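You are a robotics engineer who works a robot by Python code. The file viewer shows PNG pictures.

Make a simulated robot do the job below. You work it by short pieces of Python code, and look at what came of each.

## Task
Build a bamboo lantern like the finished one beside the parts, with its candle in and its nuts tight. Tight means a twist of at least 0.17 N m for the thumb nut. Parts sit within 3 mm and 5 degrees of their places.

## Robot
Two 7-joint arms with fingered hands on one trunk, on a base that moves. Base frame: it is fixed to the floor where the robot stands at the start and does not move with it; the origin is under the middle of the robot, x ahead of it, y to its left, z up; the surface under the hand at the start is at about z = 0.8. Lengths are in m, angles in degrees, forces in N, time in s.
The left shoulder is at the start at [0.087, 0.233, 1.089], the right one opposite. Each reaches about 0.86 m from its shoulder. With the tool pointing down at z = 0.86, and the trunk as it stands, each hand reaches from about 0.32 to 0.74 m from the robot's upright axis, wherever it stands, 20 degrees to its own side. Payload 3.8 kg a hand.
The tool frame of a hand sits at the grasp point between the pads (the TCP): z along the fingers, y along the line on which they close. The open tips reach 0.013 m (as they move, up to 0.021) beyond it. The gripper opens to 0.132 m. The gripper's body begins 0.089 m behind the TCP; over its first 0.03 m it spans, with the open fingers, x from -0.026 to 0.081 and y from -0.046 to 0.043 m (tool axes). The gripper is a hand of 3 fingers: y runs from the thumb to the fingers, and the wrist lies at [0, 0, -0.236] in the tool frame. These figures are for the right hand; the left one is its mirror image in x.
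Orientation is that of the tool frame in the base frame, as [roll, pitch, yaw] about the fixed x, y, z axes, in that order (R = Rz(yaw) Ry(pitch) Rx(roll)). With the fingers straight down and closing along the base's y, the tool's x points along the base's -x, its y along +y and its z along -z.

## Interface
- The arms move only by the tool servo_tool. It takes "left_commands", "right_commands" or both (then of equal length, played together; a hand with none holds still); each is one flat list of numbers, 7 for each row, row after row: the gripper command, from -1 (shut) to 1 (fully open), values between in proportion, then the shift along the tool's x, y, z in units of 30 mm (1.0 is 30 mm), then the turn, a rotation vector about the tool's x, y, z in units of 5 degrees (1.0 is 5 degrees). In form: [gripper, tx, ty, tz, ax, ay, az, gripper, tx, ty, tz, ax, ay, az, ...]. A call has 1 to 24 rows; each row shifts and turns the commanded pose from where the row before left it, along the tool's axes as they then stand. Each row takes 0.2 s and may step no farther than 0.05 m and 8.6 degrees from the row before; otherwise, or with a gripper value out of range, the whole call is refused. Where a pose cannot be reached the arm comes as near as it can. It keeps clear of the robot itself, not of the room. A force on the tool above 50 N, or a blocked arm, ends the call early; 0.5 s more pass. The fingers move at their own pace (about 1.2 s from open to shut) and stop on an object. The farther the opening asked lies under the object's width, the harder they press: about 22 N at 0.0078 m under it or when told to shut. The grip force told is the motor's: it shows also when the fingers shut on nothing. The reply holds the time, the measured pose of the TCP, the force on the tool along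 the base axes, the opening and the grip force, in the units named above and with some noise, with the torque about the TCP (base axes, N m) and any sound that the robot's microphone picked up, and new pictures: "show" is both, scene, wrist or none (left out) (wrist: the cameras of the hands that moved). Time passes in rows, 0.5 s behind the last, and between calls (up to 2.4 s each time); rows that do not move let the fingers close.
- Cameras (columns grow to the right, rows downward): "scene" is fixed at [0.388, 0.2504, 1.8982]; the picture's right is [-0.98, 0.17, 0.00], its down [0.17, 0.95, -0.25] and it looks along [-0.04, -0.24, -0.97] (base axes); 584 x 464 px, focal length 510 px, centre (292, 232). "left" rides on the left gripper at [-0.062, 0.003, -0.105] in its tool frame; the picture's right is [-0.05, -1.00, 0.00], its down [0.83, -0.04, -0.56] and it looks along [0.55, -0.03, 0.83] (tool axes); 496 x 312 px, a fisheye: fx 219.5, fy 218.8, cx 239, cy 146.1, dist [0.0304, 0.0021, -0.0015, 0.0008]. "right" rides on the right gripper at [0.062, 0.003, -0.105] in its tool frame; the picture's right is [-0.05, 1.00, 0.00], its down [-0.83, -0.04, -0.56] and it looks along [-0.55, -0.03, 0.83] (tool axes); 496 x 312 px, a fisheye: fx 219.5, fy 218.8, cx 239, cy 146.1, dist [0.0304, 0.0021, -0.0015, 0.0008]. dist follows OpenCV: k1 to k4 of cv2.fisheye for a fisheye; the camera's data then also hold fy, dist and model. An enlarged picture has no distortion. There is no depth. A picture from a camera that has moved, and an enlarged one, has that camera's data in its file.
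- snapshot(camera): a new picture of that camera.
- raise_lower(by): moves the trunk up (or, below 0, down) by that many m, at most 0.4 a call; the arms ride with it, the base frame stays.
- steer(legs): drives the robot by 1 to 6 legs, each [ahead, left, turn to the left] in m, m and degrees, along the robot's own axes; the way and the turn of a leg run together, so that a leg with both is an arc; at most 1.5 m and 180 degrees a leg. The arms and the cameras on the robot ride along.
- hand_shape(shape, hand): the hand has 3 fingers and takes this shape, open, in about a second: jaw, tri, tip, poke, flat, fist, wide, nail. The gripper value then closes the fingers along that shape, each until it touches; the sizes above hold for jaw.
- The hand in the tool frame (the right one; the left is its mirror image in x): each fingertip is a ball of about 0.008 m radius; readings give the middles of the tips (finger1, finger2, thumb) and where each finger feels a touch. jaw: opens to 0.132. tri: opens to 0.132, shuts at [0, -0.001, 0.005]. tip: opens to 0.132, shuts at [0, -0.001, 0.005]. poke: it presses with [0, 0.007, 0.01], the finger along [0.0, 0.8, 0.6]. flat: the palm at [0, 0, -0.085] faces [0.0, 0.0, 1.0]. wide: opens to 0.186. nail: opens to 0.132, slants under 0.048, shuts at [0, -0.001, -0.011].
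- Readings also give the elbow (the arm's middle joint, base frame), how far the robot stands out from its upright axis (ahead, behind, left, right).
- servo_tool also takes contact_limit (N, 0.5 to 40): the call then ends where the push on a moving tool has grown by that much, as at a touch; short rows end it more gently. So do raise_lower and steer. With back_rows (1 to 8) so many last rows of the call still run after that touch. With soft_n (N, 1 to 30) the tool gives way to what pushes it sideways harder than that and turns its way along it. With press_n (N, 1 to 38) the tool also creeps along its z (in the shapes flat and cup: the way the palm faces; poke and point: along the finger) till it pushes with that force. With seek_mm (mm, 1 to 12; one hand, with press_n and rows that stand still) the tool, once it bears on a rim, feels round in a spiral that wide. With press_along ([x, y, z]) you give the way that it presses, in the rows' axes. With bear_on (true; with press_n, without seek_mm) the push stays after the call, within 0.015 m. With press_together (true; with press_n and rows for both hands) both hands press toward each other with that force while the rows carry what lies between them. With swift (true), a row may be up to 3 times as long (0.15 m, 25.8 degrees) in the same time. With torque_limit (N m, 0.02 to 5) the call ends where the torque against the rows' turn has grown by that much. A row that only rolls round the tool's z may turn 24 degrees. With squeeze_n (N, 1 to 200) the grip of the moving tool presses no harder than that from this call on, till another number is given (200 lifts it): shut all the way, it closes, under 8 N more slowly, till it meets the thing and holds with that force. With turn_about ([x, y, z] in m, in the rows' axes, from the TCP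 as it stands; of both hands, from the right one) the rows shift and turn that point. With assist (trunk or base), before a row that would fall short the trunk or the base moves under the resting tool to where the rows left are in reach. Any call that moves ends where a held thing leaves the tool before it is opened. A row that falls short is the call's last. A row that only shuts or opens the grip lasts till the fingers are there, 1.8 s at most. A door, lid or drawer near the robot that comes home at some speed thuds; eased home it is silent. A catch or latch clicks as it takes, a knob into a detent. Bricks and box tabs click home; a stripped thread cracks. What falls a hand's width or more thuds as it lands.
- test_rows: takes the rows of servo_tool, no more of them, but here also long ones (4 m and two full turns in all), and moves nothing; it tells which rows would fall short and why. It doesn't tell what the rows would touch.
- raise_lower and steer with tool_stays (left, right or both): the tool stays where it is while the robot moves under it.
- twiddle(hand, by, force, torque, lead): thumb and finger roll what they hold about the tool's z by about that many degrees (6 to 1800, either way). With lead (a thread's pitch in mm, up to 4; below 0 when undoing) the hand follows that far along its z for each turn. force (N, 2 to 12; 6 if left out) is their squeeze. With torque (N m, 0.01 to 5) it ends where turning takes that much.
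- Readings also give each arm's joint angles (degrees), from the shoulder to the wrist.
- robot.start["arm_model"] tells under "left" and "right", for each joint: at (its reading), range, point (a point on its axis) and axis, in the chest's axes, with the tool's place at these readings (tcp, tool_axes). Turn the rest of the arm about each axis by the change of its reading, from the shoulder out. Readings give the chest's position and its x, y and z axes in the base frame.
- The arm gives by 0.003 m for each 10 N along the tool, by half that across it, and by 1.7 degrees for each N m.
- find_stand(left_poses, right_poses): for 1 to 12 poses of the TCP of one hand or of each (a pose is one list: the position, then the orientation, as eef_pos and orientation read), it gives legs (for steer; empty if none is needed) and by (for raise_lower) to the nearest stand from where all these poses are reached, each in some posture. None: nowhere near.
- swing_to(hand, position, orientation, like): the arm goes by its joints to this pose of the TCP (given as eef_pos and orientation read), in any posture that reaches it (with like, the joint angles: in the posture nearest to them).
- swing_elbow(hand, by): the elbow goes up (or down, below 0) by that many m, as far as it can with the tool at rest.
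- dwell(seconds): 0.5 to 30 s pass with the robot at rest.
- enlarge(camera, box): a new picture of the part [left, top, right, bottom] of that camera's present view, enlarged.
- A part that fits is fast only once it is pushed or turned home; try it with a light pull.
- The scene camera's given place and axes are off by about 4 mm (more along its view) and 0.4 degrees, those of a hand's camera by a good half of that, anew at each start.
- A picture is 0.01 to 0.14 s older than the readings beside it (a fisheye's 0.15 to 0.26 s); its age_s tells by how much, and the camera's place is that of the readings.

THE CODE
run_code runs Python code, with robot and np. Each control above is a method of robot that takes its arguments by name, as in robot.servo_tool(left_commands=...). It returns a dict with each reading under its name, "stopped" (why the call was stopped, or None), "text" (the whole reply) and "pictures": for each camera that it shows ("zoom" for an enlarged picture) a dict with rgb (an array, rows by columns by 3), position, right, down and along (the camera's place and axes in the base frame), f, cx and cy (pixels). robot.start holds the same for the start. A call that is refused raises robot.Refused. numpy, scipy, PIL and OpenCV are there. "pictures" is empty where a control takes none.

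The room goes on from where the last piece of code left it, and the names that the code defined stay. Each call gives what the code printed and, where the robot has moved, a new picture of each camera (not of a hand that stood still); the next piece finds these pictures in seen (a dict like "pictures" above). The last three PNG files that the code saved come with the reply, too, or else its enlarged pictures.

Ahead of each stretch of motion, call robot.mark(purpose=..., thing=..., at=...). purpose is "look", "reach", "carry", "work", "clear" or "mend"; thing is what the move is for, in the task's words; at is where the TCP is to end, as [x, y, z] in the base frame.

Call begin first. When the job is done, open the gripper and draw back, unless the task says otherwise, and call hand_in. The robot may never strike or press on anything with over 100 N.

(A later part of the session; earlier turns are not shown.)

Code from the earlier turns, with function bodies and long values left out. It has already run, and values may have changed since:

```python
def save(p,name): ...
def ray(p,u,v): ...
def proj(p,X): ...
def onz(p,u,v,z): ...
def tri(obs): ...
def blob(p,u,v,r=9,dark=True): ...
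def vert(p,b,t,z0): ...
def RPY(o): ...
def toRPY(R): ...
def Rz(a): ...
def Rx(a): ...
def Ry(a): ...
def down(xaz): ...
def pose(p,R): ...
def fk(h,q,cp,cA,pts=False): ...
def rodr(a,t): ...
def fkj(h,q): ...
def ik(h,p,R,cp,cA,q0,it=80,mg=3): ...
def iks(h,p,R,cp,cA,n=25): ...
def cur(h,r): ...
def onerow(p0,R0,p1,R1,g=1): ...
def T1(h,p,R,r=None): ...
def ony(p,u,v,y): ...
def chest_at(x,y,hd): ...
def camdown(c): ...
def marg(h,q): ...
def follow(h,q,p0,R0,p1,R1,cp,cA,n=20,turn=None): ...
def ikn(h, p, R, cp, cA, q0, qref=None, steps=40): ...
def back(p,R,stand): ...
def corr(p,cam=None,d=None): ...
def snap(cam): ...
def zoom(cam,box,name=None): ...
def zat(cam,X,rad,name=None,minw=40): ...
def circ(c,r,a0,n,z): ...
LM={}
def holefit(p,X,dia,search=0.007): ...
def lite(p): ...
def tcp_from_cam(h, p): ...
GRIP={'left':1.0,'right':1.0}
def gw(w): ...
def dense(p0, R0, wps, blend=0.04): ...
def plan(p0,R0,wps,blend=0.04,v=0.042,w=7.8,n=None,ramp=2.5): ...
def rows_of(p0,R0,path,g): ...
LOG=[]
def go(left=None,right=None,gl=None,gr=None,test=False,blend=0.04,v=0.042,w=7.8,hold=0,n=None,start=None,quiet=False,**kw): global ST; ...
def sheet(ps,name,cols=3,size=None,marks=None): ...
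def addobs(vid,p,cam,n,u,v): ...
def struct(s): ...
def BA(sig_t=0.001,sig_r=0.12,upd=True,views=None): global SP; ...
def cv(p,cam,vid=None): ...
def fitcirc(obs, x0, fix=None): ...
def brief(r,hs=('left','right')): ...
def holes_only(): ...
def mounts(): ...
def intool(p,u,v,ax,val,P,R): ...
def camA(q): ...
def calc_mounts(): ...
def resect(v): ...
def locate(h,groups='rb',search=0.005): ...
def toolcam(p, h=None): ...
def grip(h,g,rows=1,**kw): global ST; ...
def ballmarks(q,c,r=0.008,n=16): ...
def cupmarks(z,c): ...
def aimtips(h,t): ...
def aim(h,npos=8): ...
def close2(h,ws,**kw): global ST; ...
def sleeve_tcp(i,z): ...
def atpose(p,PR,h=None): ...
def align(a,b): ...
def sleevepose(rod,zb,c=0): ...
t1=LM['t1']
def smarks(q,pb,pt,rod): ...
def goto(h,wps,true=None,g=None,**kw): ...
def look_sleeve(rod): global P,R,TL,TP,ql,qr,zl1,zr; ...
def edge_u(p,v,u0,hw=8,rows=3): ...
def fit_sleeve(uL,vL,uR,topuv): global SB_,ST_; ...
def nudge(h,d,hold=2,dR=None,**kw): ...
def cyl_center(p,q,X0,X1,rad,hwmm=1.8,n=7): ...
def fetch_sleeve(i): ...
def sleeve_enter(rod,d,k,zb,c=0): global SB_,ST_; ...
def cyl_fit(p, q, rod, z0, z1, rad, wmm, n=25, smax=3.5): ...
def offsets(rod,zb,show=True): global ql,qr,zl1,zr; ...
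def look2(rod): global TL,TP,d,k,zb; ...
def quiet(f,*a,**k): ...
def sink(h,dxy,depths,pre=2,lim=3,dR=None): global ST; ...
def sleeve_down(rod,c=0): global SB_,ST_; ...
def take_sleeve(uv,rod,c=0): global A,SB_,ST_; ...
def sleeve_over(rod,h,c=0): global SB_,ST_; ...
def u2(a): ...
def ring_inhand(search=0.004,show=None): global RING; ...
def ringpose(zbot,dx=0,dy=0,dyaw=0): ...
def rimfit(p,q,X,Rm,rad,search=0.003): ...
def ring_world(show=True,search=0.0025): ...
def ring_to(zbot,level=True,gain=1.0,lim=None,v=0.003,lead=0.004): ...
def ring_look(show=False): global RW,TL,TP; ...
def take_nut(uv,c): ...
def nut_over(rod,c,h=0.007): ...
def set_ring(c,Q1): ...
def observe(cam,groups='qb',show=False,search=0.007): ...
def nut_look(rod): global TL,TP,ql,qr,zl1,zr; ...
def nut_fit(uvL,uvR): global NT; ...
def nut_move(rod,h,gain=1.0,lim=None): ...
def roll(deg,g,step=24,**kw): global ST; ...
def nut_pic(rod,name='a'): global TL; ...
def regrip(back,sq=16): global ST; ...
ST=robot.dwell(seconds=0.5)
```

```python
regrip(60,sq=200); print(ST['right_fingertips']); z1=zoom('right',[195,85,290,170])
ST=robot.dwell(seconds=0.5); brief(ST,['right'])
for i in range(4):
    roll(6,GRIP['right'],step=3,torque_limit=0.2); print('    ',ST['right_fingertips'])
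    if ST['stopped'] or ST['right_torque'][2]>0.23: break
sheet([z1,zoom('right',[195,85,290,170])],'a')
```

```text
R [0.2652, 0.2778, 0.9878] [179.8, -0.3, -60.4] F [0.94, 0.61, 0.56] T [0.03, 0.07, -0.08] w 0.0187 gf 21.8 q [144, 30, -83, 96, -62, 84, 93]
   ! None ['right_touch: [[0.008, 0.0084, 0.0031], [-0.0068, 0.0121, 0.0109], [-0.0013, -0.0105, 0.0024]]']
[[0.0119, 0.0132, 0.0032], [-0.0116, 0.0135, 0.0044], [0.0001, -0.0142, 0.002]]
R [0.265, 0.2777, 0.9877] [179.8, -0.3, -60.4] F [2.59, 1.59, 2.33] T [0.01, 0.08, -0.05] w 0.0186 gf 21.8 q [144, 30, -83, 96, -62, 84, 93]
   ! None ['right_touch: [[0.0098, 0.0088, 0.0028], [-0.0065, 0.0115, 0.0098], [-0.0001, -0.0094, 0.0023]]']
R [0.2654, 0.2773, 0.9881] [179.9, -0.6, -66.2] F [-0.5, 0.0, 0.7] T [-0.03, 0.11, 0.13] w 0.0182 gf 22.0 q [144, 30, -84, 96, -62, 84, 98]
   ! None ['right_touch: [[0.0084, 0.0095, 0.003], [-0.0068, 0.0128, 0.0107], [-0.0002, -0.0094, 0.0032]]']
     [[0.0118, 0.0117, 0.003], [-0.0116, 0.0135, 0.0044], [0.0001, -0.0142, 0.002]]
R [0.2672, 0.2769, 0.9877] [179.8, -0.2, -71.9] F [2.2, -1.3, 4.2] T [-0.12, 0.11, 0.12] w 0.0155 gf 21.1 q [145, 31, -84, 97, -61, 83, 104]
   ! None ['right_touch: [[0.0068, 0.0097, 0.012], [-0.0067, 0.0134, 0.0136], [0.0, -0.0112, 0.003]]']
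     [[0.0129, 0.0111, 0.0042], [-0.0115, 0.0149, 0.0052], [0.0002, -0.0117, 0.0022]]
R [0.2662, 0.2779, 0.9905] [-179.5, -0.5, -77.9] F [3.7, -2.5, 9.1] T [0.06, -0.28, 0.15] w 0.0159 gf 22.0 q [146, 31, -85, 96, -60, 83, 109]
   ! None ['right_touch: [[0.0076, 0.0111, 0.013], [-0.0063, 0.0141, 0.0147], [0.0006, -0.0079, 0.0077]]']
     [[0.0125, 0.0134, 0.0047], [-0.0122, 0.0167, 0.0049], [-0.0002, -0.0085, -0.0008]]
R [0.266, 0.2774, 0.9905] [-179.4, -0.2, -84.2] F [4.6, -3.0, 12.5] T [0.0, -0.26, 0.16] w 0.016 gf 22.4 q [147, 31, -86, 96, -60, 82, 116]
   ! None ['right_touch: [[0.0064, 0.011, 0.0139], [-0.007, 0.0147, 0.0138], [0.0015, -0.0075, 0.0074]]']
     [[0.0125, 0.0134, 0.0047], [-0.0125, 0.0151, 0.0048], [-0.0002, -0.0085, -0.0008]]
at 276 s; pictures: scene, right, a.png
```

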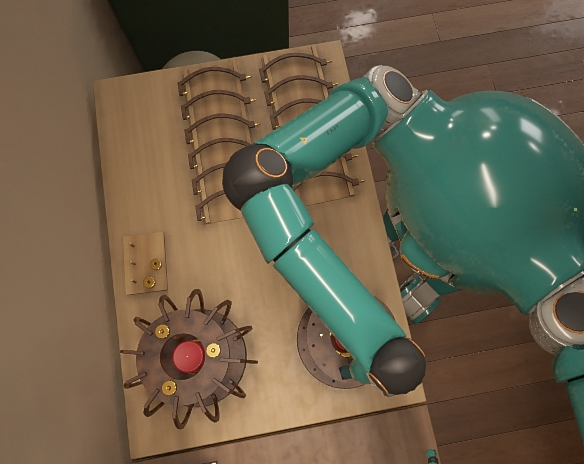

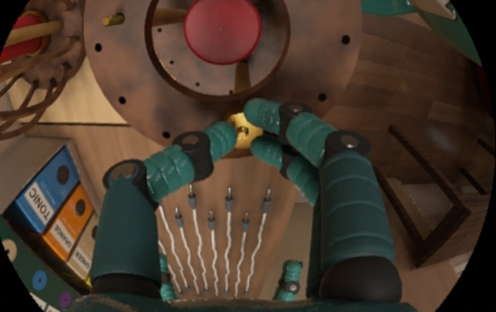

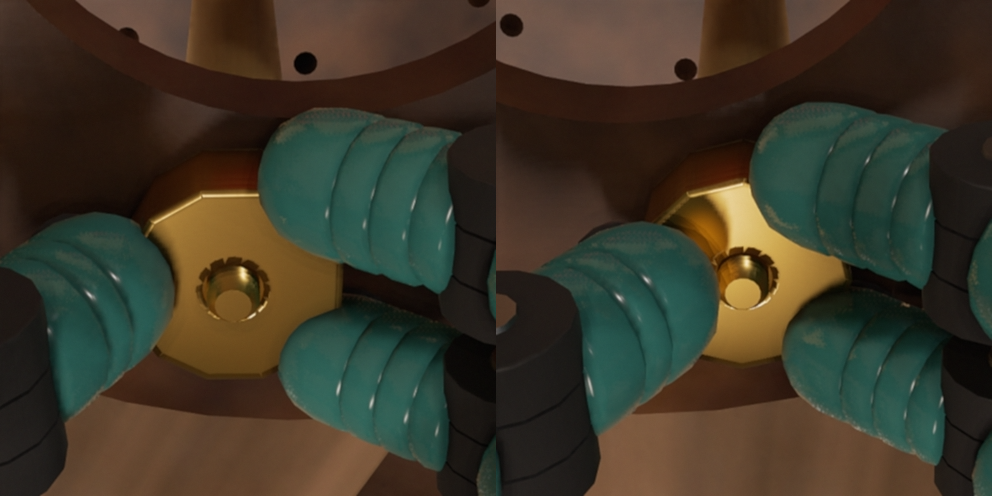

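```python
robot.mark(purpose='mend',thing='thumb nut',at=[float(t1[0]),float(t1[1]),0.98])
A=aim('right',4); print(A[0],toRPY(A[1]))
go(right=[([A[0][0],A[0][1],1.012],down(-70))],start={'right':A},gr=gw(0.04),v=0.008,hold=1)
ST=robot.hand_shape(shape='nail',hand='right'); print(ST['right_fingertips'])
grip('right',gw(0.034))
TL=quiet(locate,'left','b'); zl=zat('left',[t1[0],t1[1],1.005],0.045); zr=zoom('right',[150,70,330,220]); sheet([zl,zr],'a')
```

```text
[0.2652 0.2774 0.9864] [179.9726  -0.4021 -84.2609]
R [0.2654, 0.2775, 1.0133] [-179.8, -0.2, -70.1] F [1.0, -0.6, 0.4] T [0.01, 0.02, -0.02] w 0.0403 gf 0.1 q [146, 31, -83, 95, -60, 86, 102]
   err right [0.2 0.1 1.3] [-0.12 -0.26 -0.1 ] rows 7
[[0.012, 0.0726, 0.0052], [-0.013, 0.0722, 0.0058], [0.0001, -0.0738, 0.0045]]
R [0.2653, 0.2775, 1.0131] [-179.8, -0.2, -70.3] F [0.22, 0.0, -0.05] T [-0.01, 0.0, -0.01] w 0.0304 gf 0.1 q [146, 31, -83, 95, -60, 86, 102]
   tips [[0.0118, 0.0218, -0.0113], [-0.0118, 0.0209, -0.0121], [-0.0002, -0.0211, -0.014]]
at 280 s; pictures: scene, right, a.png
```

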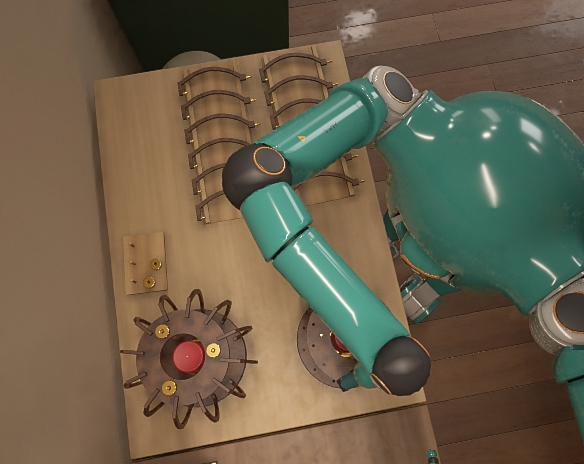

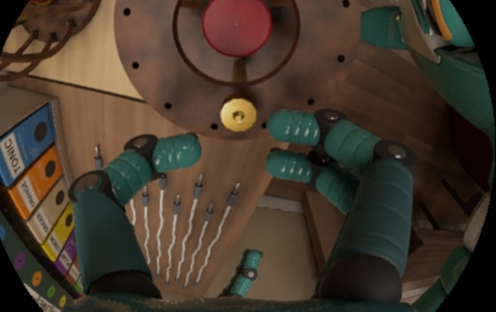

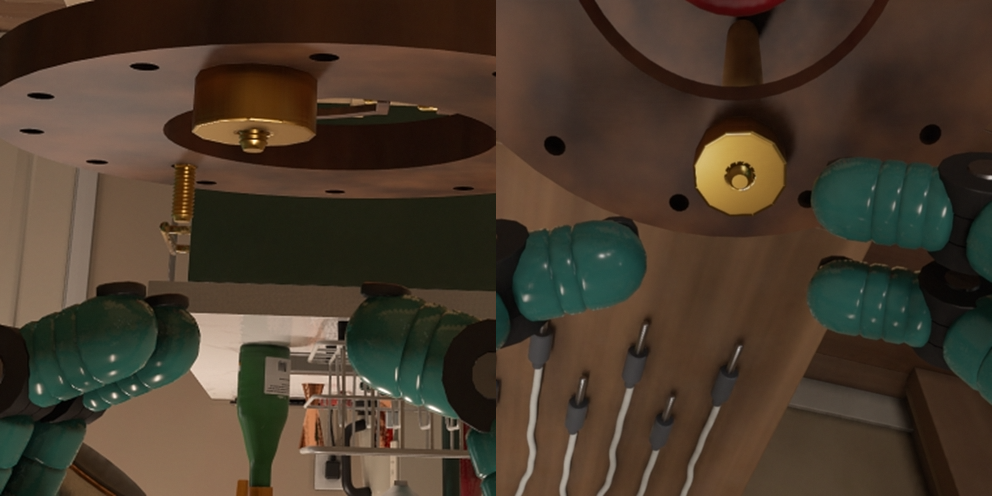

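```python
A=aim('right',8); X=onz(atpose(zr,A),243.5,181.5,0.9887-(cur('right',ST)[0][2]-A[0][2])); print(X,A[0])
Rt=down(-40); G=(np.array([X[0],X[1],0.981]),Rt)
go(right=[([X[0],X[1],1.0],Rt),G],start={'right':A},gr=gw(0.043),v=0.01,blend=0.005)
ST=robot.servo_tool(right_commands=[GRIP['right'],0,0,0,0,0,0]*4,press_n=3); brief(ST,['right']); print(ST['right_fingertips'])
zl=zat('left',[t1[0],t1[1],0.985],0.04); zr=zoom('right',[170,90,310,220]); sheet([zl,zr],'a')
```

```text
[0.2641 0.2793 0.9877] [0.2655 0.2775 1.0121]
R [0.2641, 0.2787, 0.9816] [179.8, 0.0, -39.8] F [0.2, 0.7, 0.0] T [-0.03, 0.0, -0.06] w 0.0412 gf 0.1 q [140, 30, -80, 97, -65, 86, 74]
   err right [ 0.  -0.6  0.6] [-0.15  0.13  0.2 ] rows 8
R [0.2634, 0.2794, 0.9755] [179.8, -0.1, -39.9] F [0.1, -0.04, 0.1] T [-0.01, -0.03, 0.07] w 0.0412 gf 0.1 q [140, 30, -80, 97, -66, 86, 75]
[[0.0124, 0.0285, -0.011], [-0.0123, 0.0304, -0.0114], [-0.0004, -0.0313, -0.0126]]
at 284 s; pictures: scene, right, a.png
```

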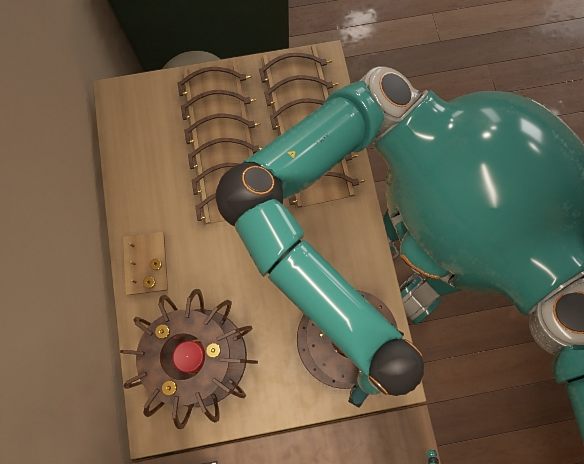

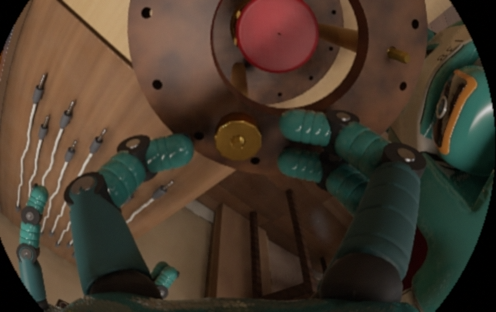

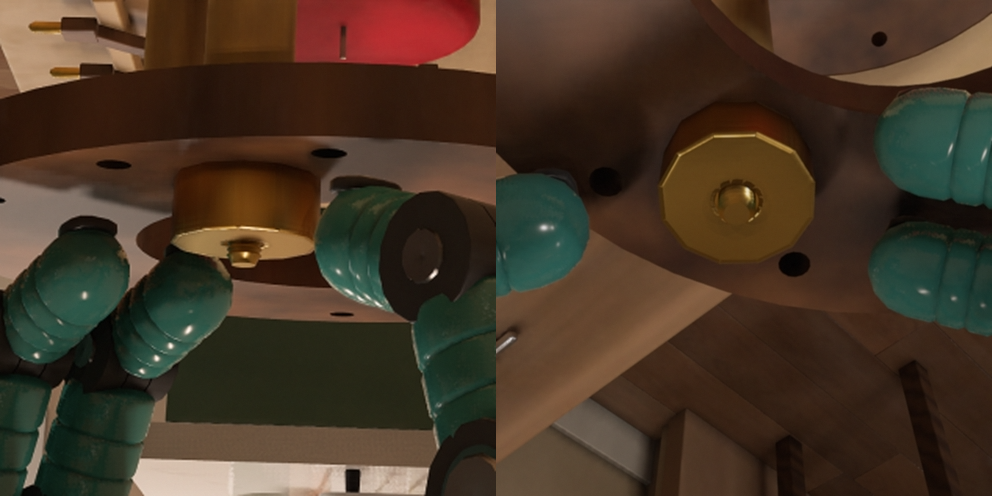

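```python
ST=robot.servo_tool(right_commands=[GRIP['right'],0,0,0,0,0,0]*5,press_n=3); brief(ST,['right'])
ST=robot.servo_tool(right_commands=[-1,0,0,0,0,0,0]*2,press_n=3,squeeze_n=14); GRIP['right']=-1; brief(ST,['right']); print(ST['right_fingertips'])
zl=zat('left',[t1[0],t1[1],0.985],0.03); z1=zoom('right',[195,95,290,180]); sheet([zl,z1],'a')
```

```text
R [0.2631, 0.2798, 0.9711] [179.9, 0.0, -39.9] F [0.0, -0.07, 0.24] T [-0.03, 0.05, -0.03] w 0.0412 gf 0.0 q [140, 29, -80, 98, -66, 85, 75]
   ! None ['right_touch: [[0.0069, 0.025, -0.0023], [-0.0112, 0.0256, -0.0033], -]']
R [0.2614, 0.2783, 0.9709] [179.8, 0.0, -39.8] F [-0.41, -0.73, 3.6] T [-0.03, 0.03, 0.01] w 0.0167 gf 13.6 q [140, 29, -80, 98, -66, 85, 75]
   ! None ['right_touch: [[0.0081, 0.0121, -0.0067], [-0.008, 0.0095, -0.0047], [0.0007, -0.0116, -0.0107]]']
[[0.0128, 0.0162, -0.011], [-0.0119, 0.0138, -0.011], [0.0002, -0.018, -0.0118]]
at 287 s; pictures: scene, right, a.png
```

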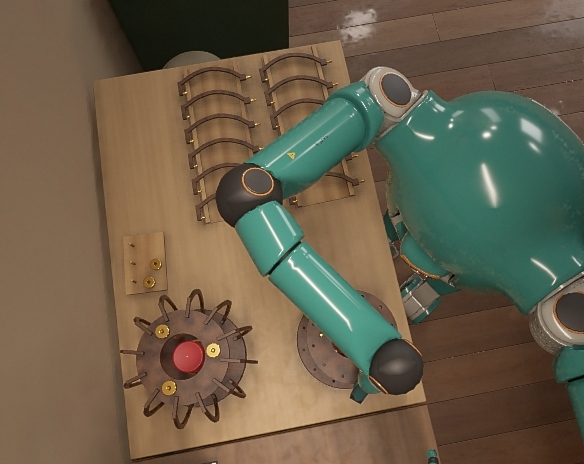

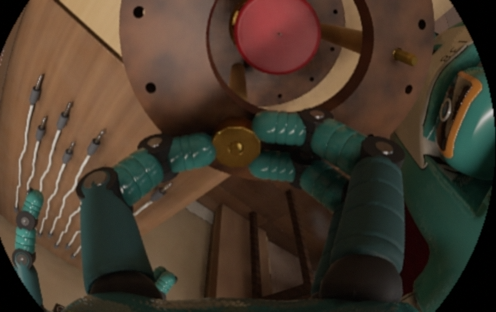

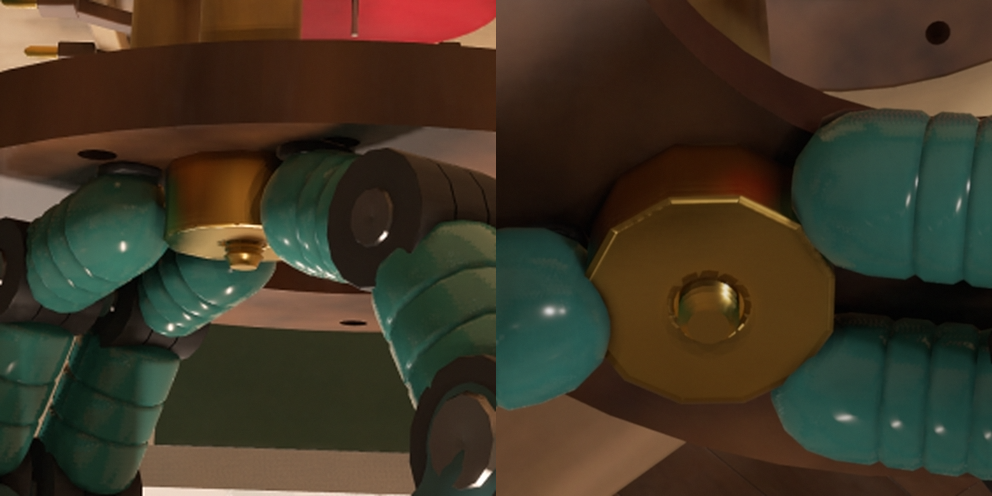

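```python
import inspect
z1=zoom('right',[195,95,290,180]); zl=zat('left',np.array(t1)-[0,0,0.008],0.028,minw=30)
sheet([z1,zl],'a')
```

```text
at 287 s; pictures: a.png
```

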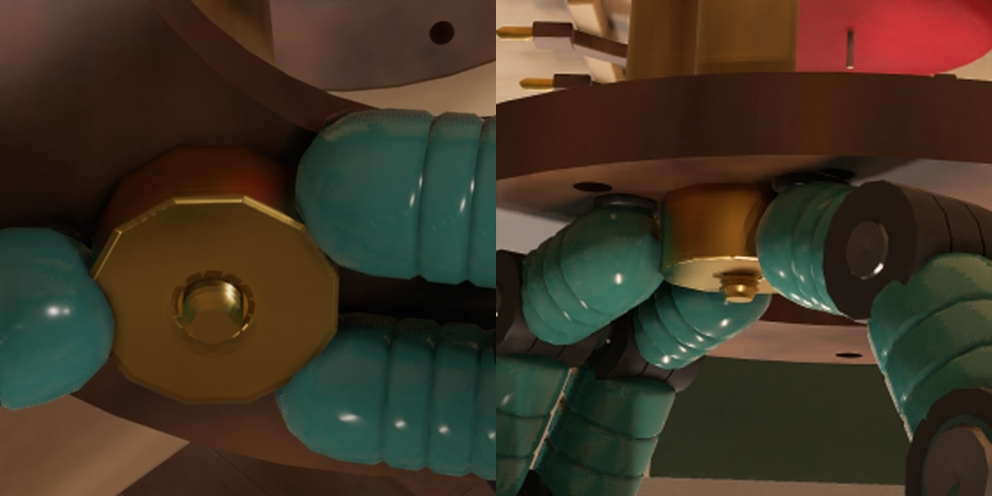

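```python
robot.mark(purpose='work',thing='thumb nut',at=[0.2614,0.2783,0.971])
ST=robot.servo_tool(right_commands=sum([[-1,0,0,0,0,0,0.6]]*5,[])+[-1,0,0,0,0,0,0]*3,squeeze_n=20,torque_limit=0.24); LOG.append(ST['text']); brief(ST,['right'])
print(ST['text'])
z2=zoom('right',[195,95,290,180]); zl2=zat('left',np.array(t1)-[0,0,0.008],0.028,minw=30)
sheet([z1,z2,zl2],'a')
```

```text
R [0.2639, 0.2788, 0.9686] [179.2, -0.4, -48.2] F [1.8, -0.3, 0.0] T [-0.16, -0.01, 0.02] w 0.0063 gf 20.1 q [140, 29, -81, 97, -65, 85, 83]
   ! stopped in row 4 (right hand): the torque grew by the amount asked; the commanded pose is now the measured one ['right_touch: [[0.0098, 0.0097, -0.0116], [-0.0089, 0.0046, -0.0127], [-0.0003, -0.0087, -0.0121]]', 'stopped in row 4 (right hand): the torque grew by the amount asked; the commanded pose is now the measured one']
clock: 288.2
left_eef_pos: [0.2709, 0.45, 0.9885]
left_orientation: [179.9, -30.0, -90.0]
left_ft_force: [0.4, 0.1, 0.1]
left_torque: [0.03, 0.01, -0.01]
left_gripper_width: 0.132
left_finger_force: 0.0
left_shape: jaw
left_fingertips: [[-0.0121, 0.0737, 0.0049], [0.0124, 0.0737, 0.005], [0.0006, -0.0749, 0.0039]]
left_joint angles: [110.5, 88.9, -69.8, 97.7, -47.0, 91.7, 10.3]
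left_elbow: [-0.0257, 0.5813, 1.1535]
right_eef_pos: [0.2639, 0.2788, 0.9686]
right_orientation: [179.2, -0.4, -48.2]
right_ft_force: [1.8, -0.3, 0.0]
right_torque: [-0.16, -0.01, 0.02]
right_gripper_width: 0.0063
right_finger_force: 20.1
right_shape: nail
right_fingertips: [[0.0122, 0.0109, -0.012], [-0.0112, 0.005, -0.0126], [0.0001, -0.0121, -0.0136]]
right_touch: [[0.0098, 0.0097, -0.0116], [-0.0089, 0.0046, -0.0127], [-0.0003, -0.0087, -0.0121]]
right_joint angles: [140.0, 29.1, -81.3, 97.0, -65.4, 85.0, 82.6]
right_elbow: [0.4104, 0.0231, 1.2222]
right joints allow a turn about the tool's z of: [110.0, -260.0]
trunk travel left (down, up): [-0.375, 0.106]
robot x, y, heading: [-0.019, 0.0183, 27.9]
stands out: [0.568, 0.28, 0.574, 0.297]
chest position: [0.0215, 0.0373, 1.0741]
chest axes: [[0.7904, 0.4155, -0.4502], [-0.4654, 0.8851, -0.0002], [0.3984, 0.2096, 0.8929]]
stopped in row 4 (right hand): the torque grew by the amount asked; the commanded pose is now the measured one
at 289 s; pictures: scene, right, a.png
```

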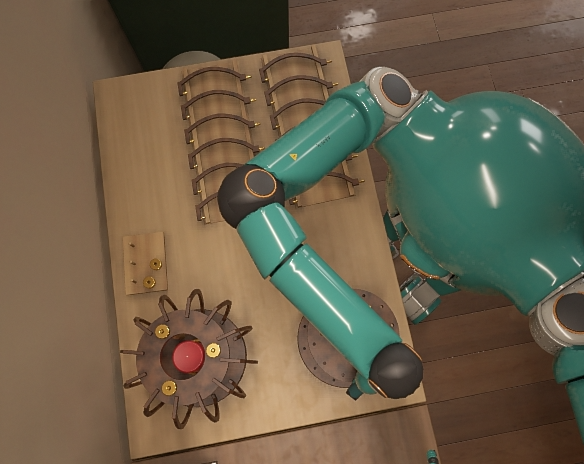

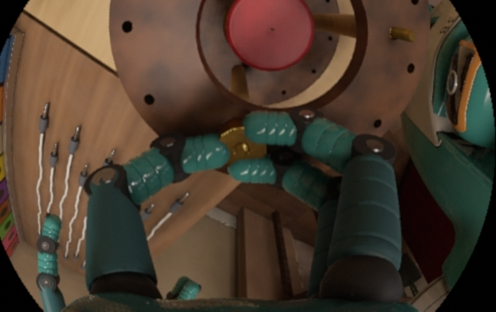

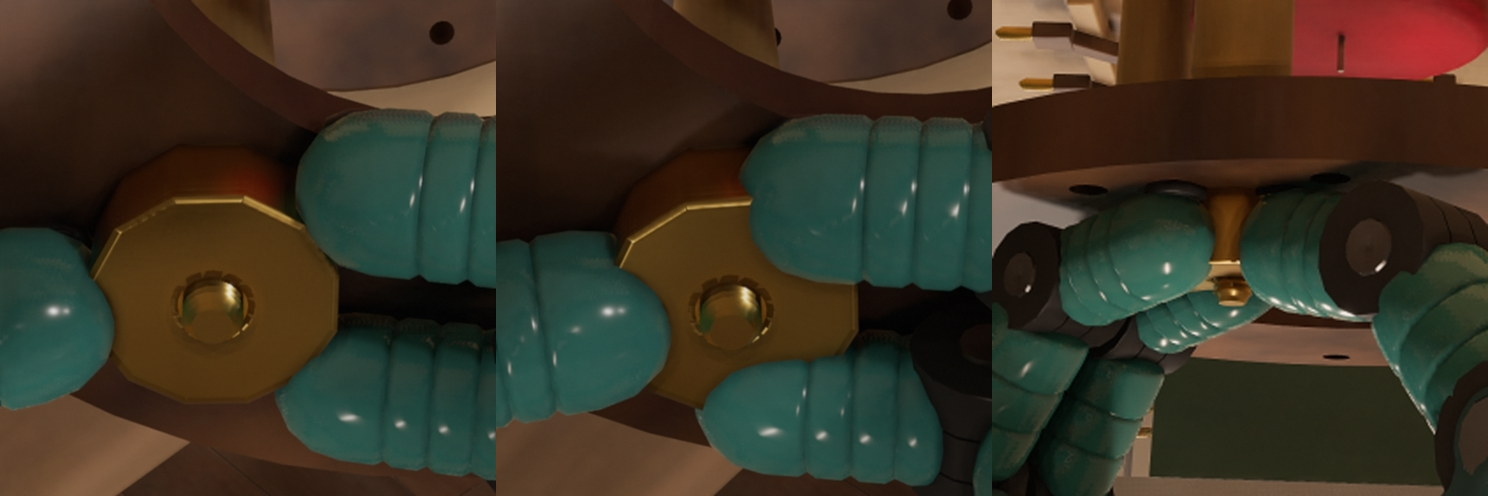

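```python
def twist(deg,step=2,hold=1,**kw):
    global ST
    n=int(round(deg/step))
    ST=robot.servo_tool(right_commands=sum([[-1,0,0,0,0,0,step/5]]*n,[])+[-1,0,0,0,0,0,0]*hold,**kw); LOG.append(ST['text']); brief(ST,['right']); print('  tips',ST['right_fingertips'])
twist(8,hold=0)
z3=zoom('right',[195,95,290,180]); zl3=zat('left',np.array(t1)-[0,0,0.008],0.028,minw=30)
sheet([z2,z3,zl3],'a')
```

```text
R [0.264, 0.279, 0.9688] [179.5, -0.9, -56.2] F [0.8, -1.7, 0.0] T [-0.3, -0.01, -0.01] w 0.0026 gf 20.3 q [141, 29, -82, 97, -65, 84, 90]
   ! None ['right_touch: [[0.0108, 0.0114, -0.009], [-0.0103, 0.0027, -0.0115], [-0.0007, -0.007, -0.01]]']
  tips [[0.0122, 0.0124, -0.0105], [-0.0121, 0.002, -0.0136], [0.0003, -0.0093, -0.0118]]
at 290 s; pictures: scene, right, a.png
```

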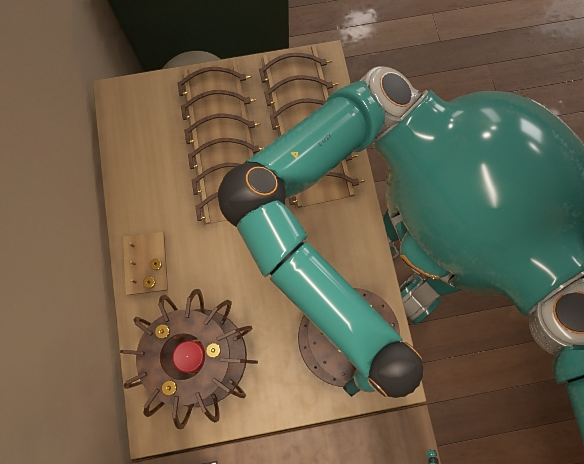

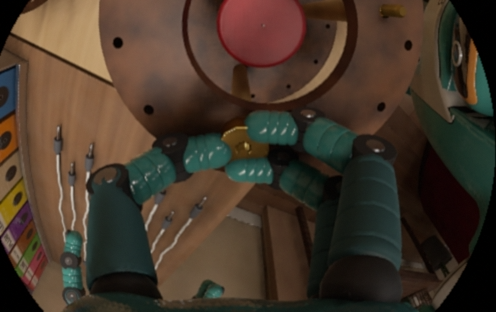

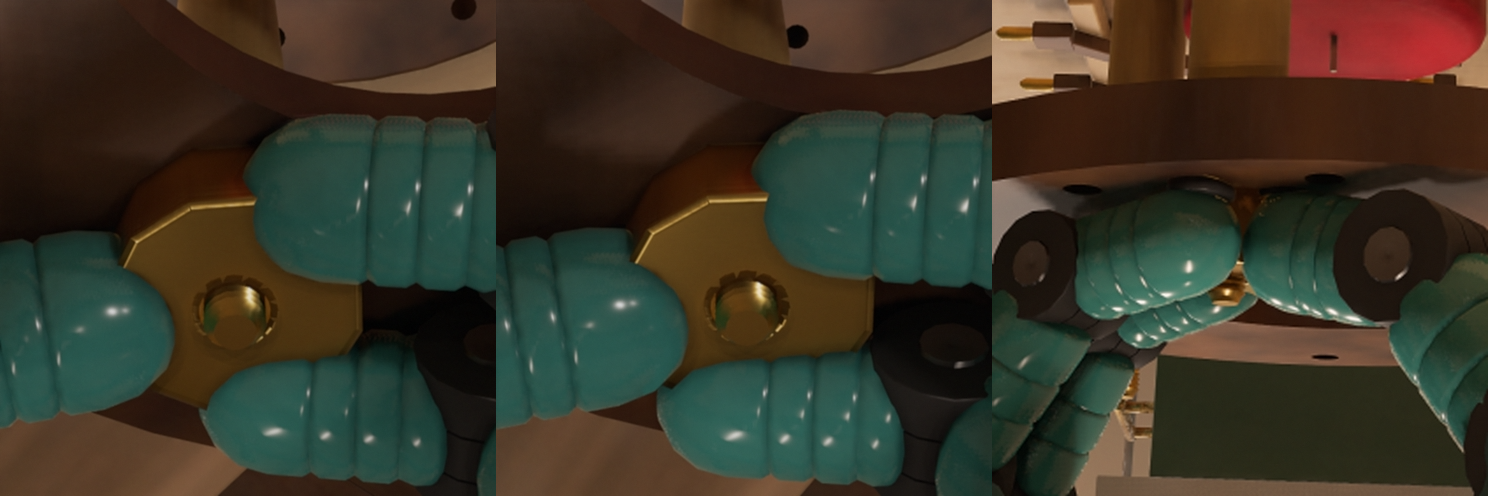

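```python
ST=robot.servo_tool(right_commands=[-1,0,0,-0.025,0,0,0]*2+[-1,0,0,0,0,0,0]*2,squeeze_n=12); LOG.append(ST['text']); brief(ST,['right']); print(ST['right_fingertips'])
z4=zoom('right',[195,95,290,180]); zl4=zat('left',np.array(t1)-[0,0,0.008],0.028,minw=30)
sheet([z3,z4,zl4],'a')
for l in LOG[-16:]:
    print([x for x in l.split('\n') if x.startswith(('clock','right_torque','right_orient','stopped','right_finger_force','right_ft'))])
```

```text
R [0.263, 0.2791, 0.97] [179.5, -0.4, -56.1] F [-0.03, 0.62, 0.09] T [0.0, -0.03, 0.01] w 0.0023 gf 12.3 q [141, 29, -82, 97, -65, 84, 90]
   ! None ['right_touch: [[0.0101, 0.011, -0.0099], [-0.01, 0.0028, -0.0113], [0.0003, -0.008, -0.0114]]']
[[0.0122, 0.0124, -0.0105], [-0.0126, 0.0031, -0.0129], [0.0006, -0.0107, -0.0118]]
['clock: 236.5', 'right_orientation: [-179.8, -0.3, -120.2]', 'right_ft_force: [0.5, -2.2, 5.8]', 'right_torque: [0.01, -0.01, 0.02]', 'right_finger_force: 7.8']
['clock: 238.4', 'right_orientation: [-179.8, -0.2, -120.5]', 'right_ft_force: [-0.3, 0.6, 0.5]', 'right_torque: [-0.02, -0.01, 0.0]', 'right_finger_force: 0.0']
['clock: 240.6', 'right_orientation: [179.8, 0.3, 50.1]', 'right_ft_force: [-0.2, -1.0, -0.4]', 'right_torque: [-0.02, -0.01, 0.0]', 'right_finger_force: 0.0']
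['clock: 247.6', 'right_orientation: [179.9, -0.3, -100.4]', 'right_ft_force: [3.4, -0.9, 0.7]', 'right_torque: [0.0, -0.02, 0.02]', 'right_finger_force: 15.7']
['clock: 258.1', 'right_orientation: [-179.9, -0.7, -100.5]', 'right_ft_force: [2.3, -3.0, 0.6]', 'right_torque: [-0.03, -0.01, 0.02]', 'right_finger_force: 15.9']
['clock: 267.5', 'right_orientation: [-179.6, -0.4, -120.3]', 'right_ft_force: [-0.8, -2.3, -0.2]', 'right_torque: [-0.01, 0.09, 0.13]', 'right_finger_force: 16.0']
['clock: 273.2', 'right_orientation: [179.9, -0.6, -66.2]', 'right_ft_force: [-0.5, 0.0, 0.7]', 'right_torque: [-0.03, 0.11, 0.13]', 'right_finger_force: 22.0']
['clock: 274.1', 'right_orientation: [179.8, -0.2, -71.9]', 'right_ft_force: [2.2, -1.3, 4.2]', 'right_torque: [-0.12, 0.11, 0.12]', 'right_finger_force: 21.1']
['clock: 274.8', 'right_orientation: [-179.5, -0.5, -77.9]', 'right_ft_force: [3.7, -2.5, 9.1]', 'right_torque: [0.06, -0.28, 0.15]', 'right_finger_force: 22.0']
['clock: 275.6', 'right_orientation: [-179.4, -0.2, -84.2]', 'right_ft_force: [4.6, -3.0, 12.5]', 'right_torque: [0.0, -0.26, 0.16]', 'right_finger_force: 22.4']
['clock: 277.0', 'right_orientation: [-179.8, -0.2, -70.1]', 'right_ft_force: [1.0, -0.6, 0.4]', 'right_torque: [0.01, 0.02, -0.02]', 'right_finger_force: 0.1']
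['clock: 280.4', 'right_orientation: [-179.8, -0.2, -70.3]', 'right_ft_force: [-0.5, -0.4, 1.0]', 'right_torque: [-0.01, 0.0, -0.01]', 'right_finger_force: 0.1']
['clock: 282.4', 'right_orientation: [179.8, 0.0, -39.8]', 'right_ft_force: [0.2, 0.7, 0.0]', 'right_torque: [-0.03, 0.0, -0.06]', 'right_finger_force: 0.1']
['clock: 288.2', 'right_orientation: [179.2, -0.4, -48.2]', 'right_ft_force: [1.8, -0.3, 0.0]', 'right_torque: [-0.16, -0.01, 0.02]', 'right_finger_force: 20.1', 'stopped in row 4 (right hand): the torque grew by the amount asked; the commanded pose is now the measured one']
['clock: 289.9', 'right_orientation: [179.5, -0.9, -56.2]', 'right_ft_force: [0.8, -1.7, 0.0]', 'right_torque: [-0.3, -0.01, -0.01]', 'right_finger_force: 20.3']
['clock: 291.3', 'right_orientation: [179.5, -0.4, -56.1]', 'right_ft_force: [-0.5, 0.2, 0.8]', 'right_torque: [0.0, -0.03, 0.01]', 'right_finger_force: 12.3']
at 292 s; pictures: scene, a.png
```

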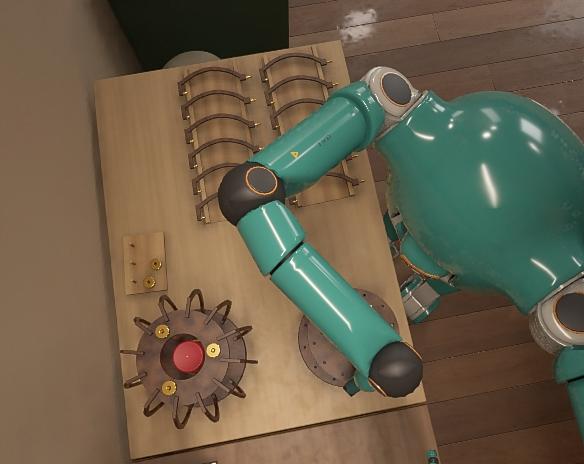

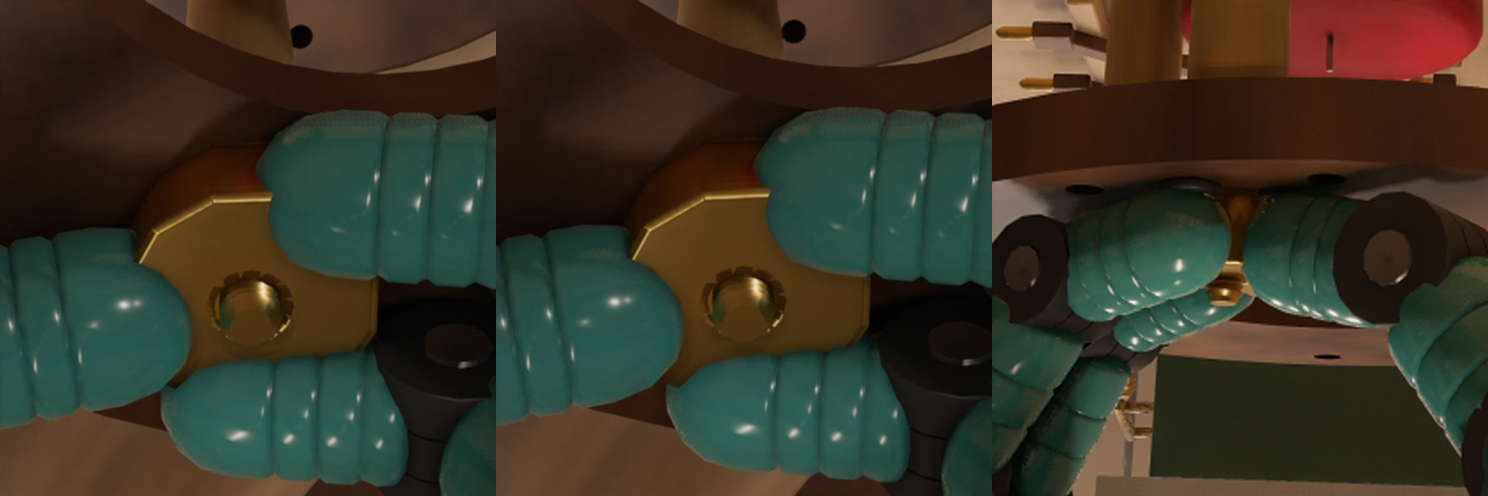

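```python
twist(60,step=4,hold=0,squeeze_n=16,torque_limit=0.24)
z5=zoom('right',[195,95,290,180]); zl5=zat('left',np.array(t1)-[0,0,0.008],0.028,minw=30)
sheet([z4,z5,zl5],'a')
```

```text
R [0.2621, 0.2796, 0.969] [178.7, -1.4, -59.6] F [-0.5, 0.7, -0.3] T [-0.08, 0.14, 0.01] w 0.0022 gf 16.3 q [141, 29, -83, 96, -64, 85, 93]
   ! stopped in row 3 (right hand): the torque grew by the amount asked; the commanded pose is now the measured one ['right_touch: [[0.01, 0.0111, -0.0098], [-0.0102, 0.0019, -0.0104], [0.0004, -0.0077, -0.011]]', 'stopped in row 3 (right hand): the torque grew by the amount asked; the commanded pose is now the measured one']
  tips [[0.0116, 0.0122, -0.0106], [-0.0119, 0.0015, -0.0121], [0.0003, -0.0105, -0.0132]]
at 293 s; pictures: scene, right, a.png
```

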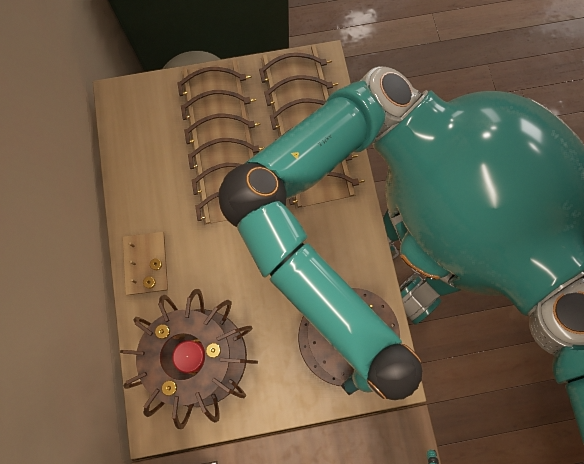

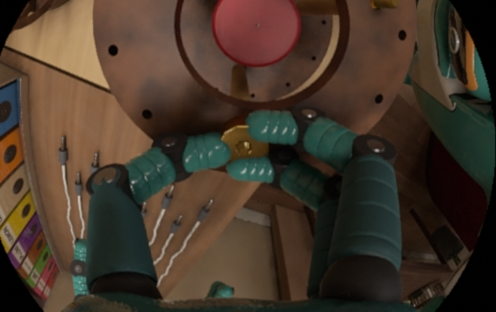

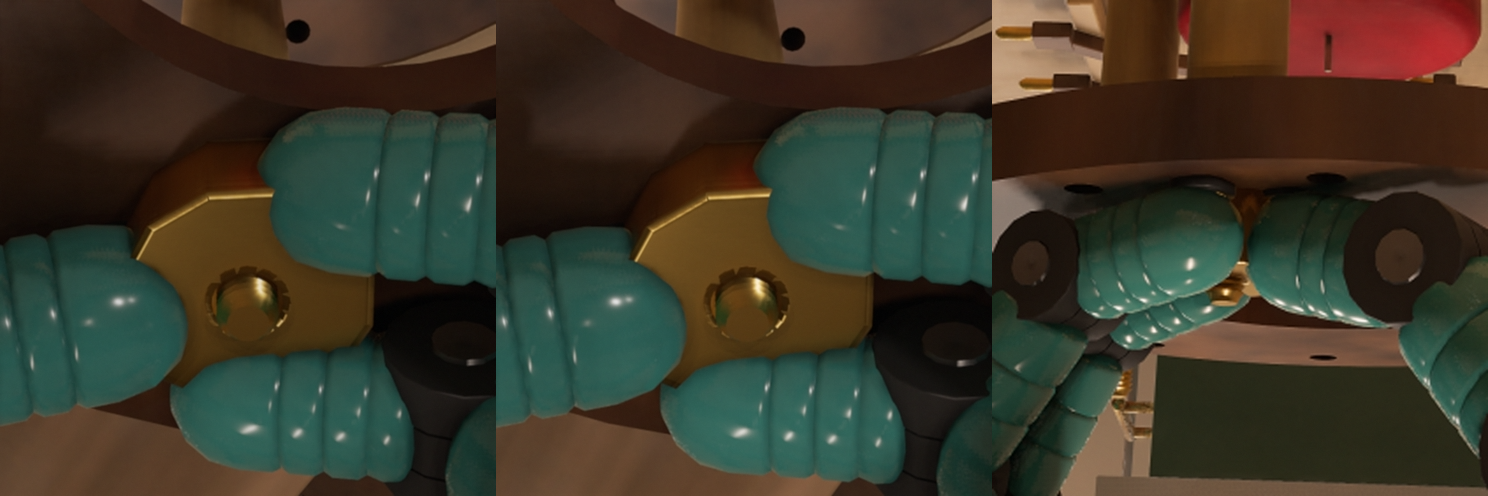

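```python
robot.mark(purpose='mend',thing='thumb nut',at=[0.262,0.279,0.972])
grip('right',gw(0.033),1)
TP=locate('right','qb'); TL=locate('left','b')
z6=zoom('right',[195,95,290,180]); zl6=zat('left',np.array(t1)-[0,0,0.008],0.028,minw=30)
sheet([z5,z6,zl6],'a')
```

```text
R [0.2642, 0.2783, 0.9707] [179.3, -0.7, -59.8] F [-0.15, 0.53, 0.26] T [0.0, 0.0, -0.01] w 0.0372 gf 15.7 q [141, 29, -82, 97, -64, 84, 94]
   ! None ['right_touch: [-, [-0.0115, 0.021, -0.0033], -]']
   tips [[0.0116, 0.0257, -0.011], [-0.0117, 0.024, -0.0111], [0.0002, -0.0263, -0.0126]]
view 106 right 0 
  tool [0.265  0.2779 0.9699] [179.3   -0.85 -59.68] minus reading [ 0.8 -0.4 -0.8] [-0.13 -0.08  0.12]
view 107 left 2 [-4.35 -4.7 ]
  resect rms 0.30 [ 2.98 -2.16 -0.45  0.1   0.27 -0.1 ]
  tool [0.2754 0.4515 0.9874] [179.78 -29.84 -89.69] minus reading [ 4.7  1.8 -1. ] [0.16 0.11 0.25]
at 295 s; pictures: scene, right, a.png
```

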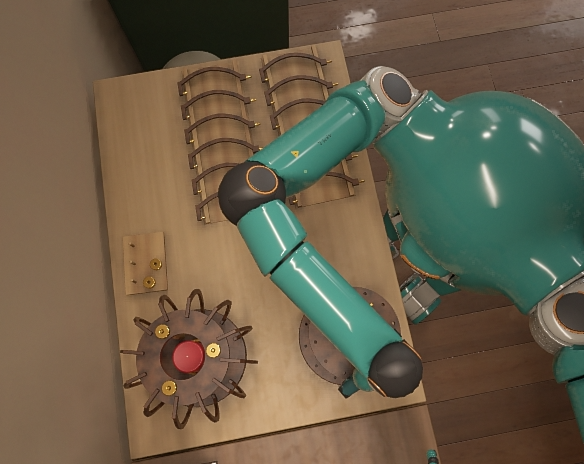

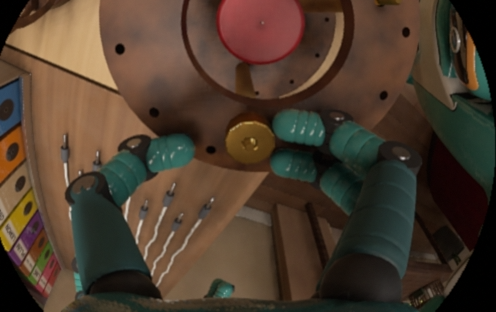

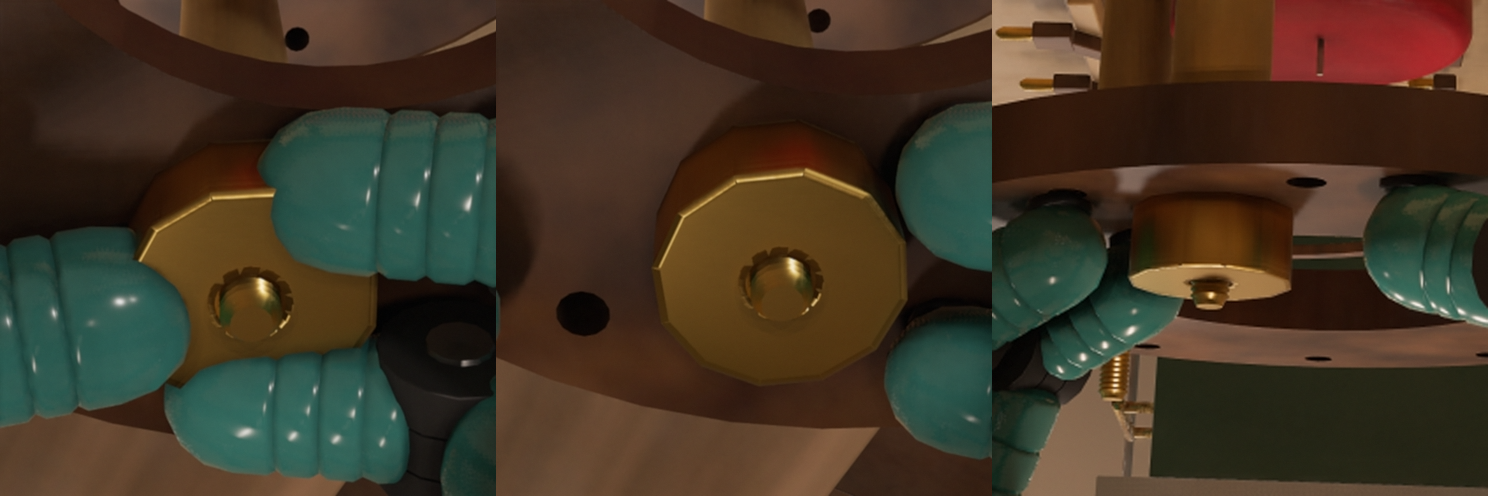

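```python
A=aim('right',4); print(A[0],toRPY(A[1]))
go(right=[(A[0]+[0,0,0.003],down(-59.8))],start={'right':A},n=2,hold=2)
print(ST['right_fingertips'])
zs=zat('scene',[0.283,0.225,0.9],0.14); zr=zoom('right',[90,0,430,190]); 
zl=zat('left',[0.283,0.225,0.9],0.13)
M=np.array([LM[k] for k in LM if k[0] in 'qbt'])
sheet([zs,zr,zl],'a',marks=[proj(cv(zs,'scene'),M),proj(cv(zr,'right'),M),proj(cv(zl,'left'),M)])
```

```text
[0.264  0.2785 0.9699] [179.3535  -0.7258 -59.7219]
R [0.2637, 0.278, 0.971] [179.3, -0.7, -59.8] F [0.6, 0.6, 2.1] T [0.01, 0.03, 0.03] w 0.0305 gf 0.1 q [141, 29, -82, 97, -64, 84, 94]
   ! stopped in row 2 (right hand): the held thing left the tool; the commanded pose is now the measured one ['right_touch: [[0.007, 0.0201, -0.0033], -, [0.0, -0.0204, -0.0031]]', 'stopped in row 2 (right hand): the held thing left the tool; the commanded pose is now the measured one']
   err right [-0.3 -0.5 -1.9] [-0.96  0.25 -0.  ] rows 4
[[0.0118, 0.0233, -0.0102], [-0.0123, 0.025, -0.011], [0.0005, -0.0251, -0.0117]]
at 296 s; pictures: scene, right, a.png
```

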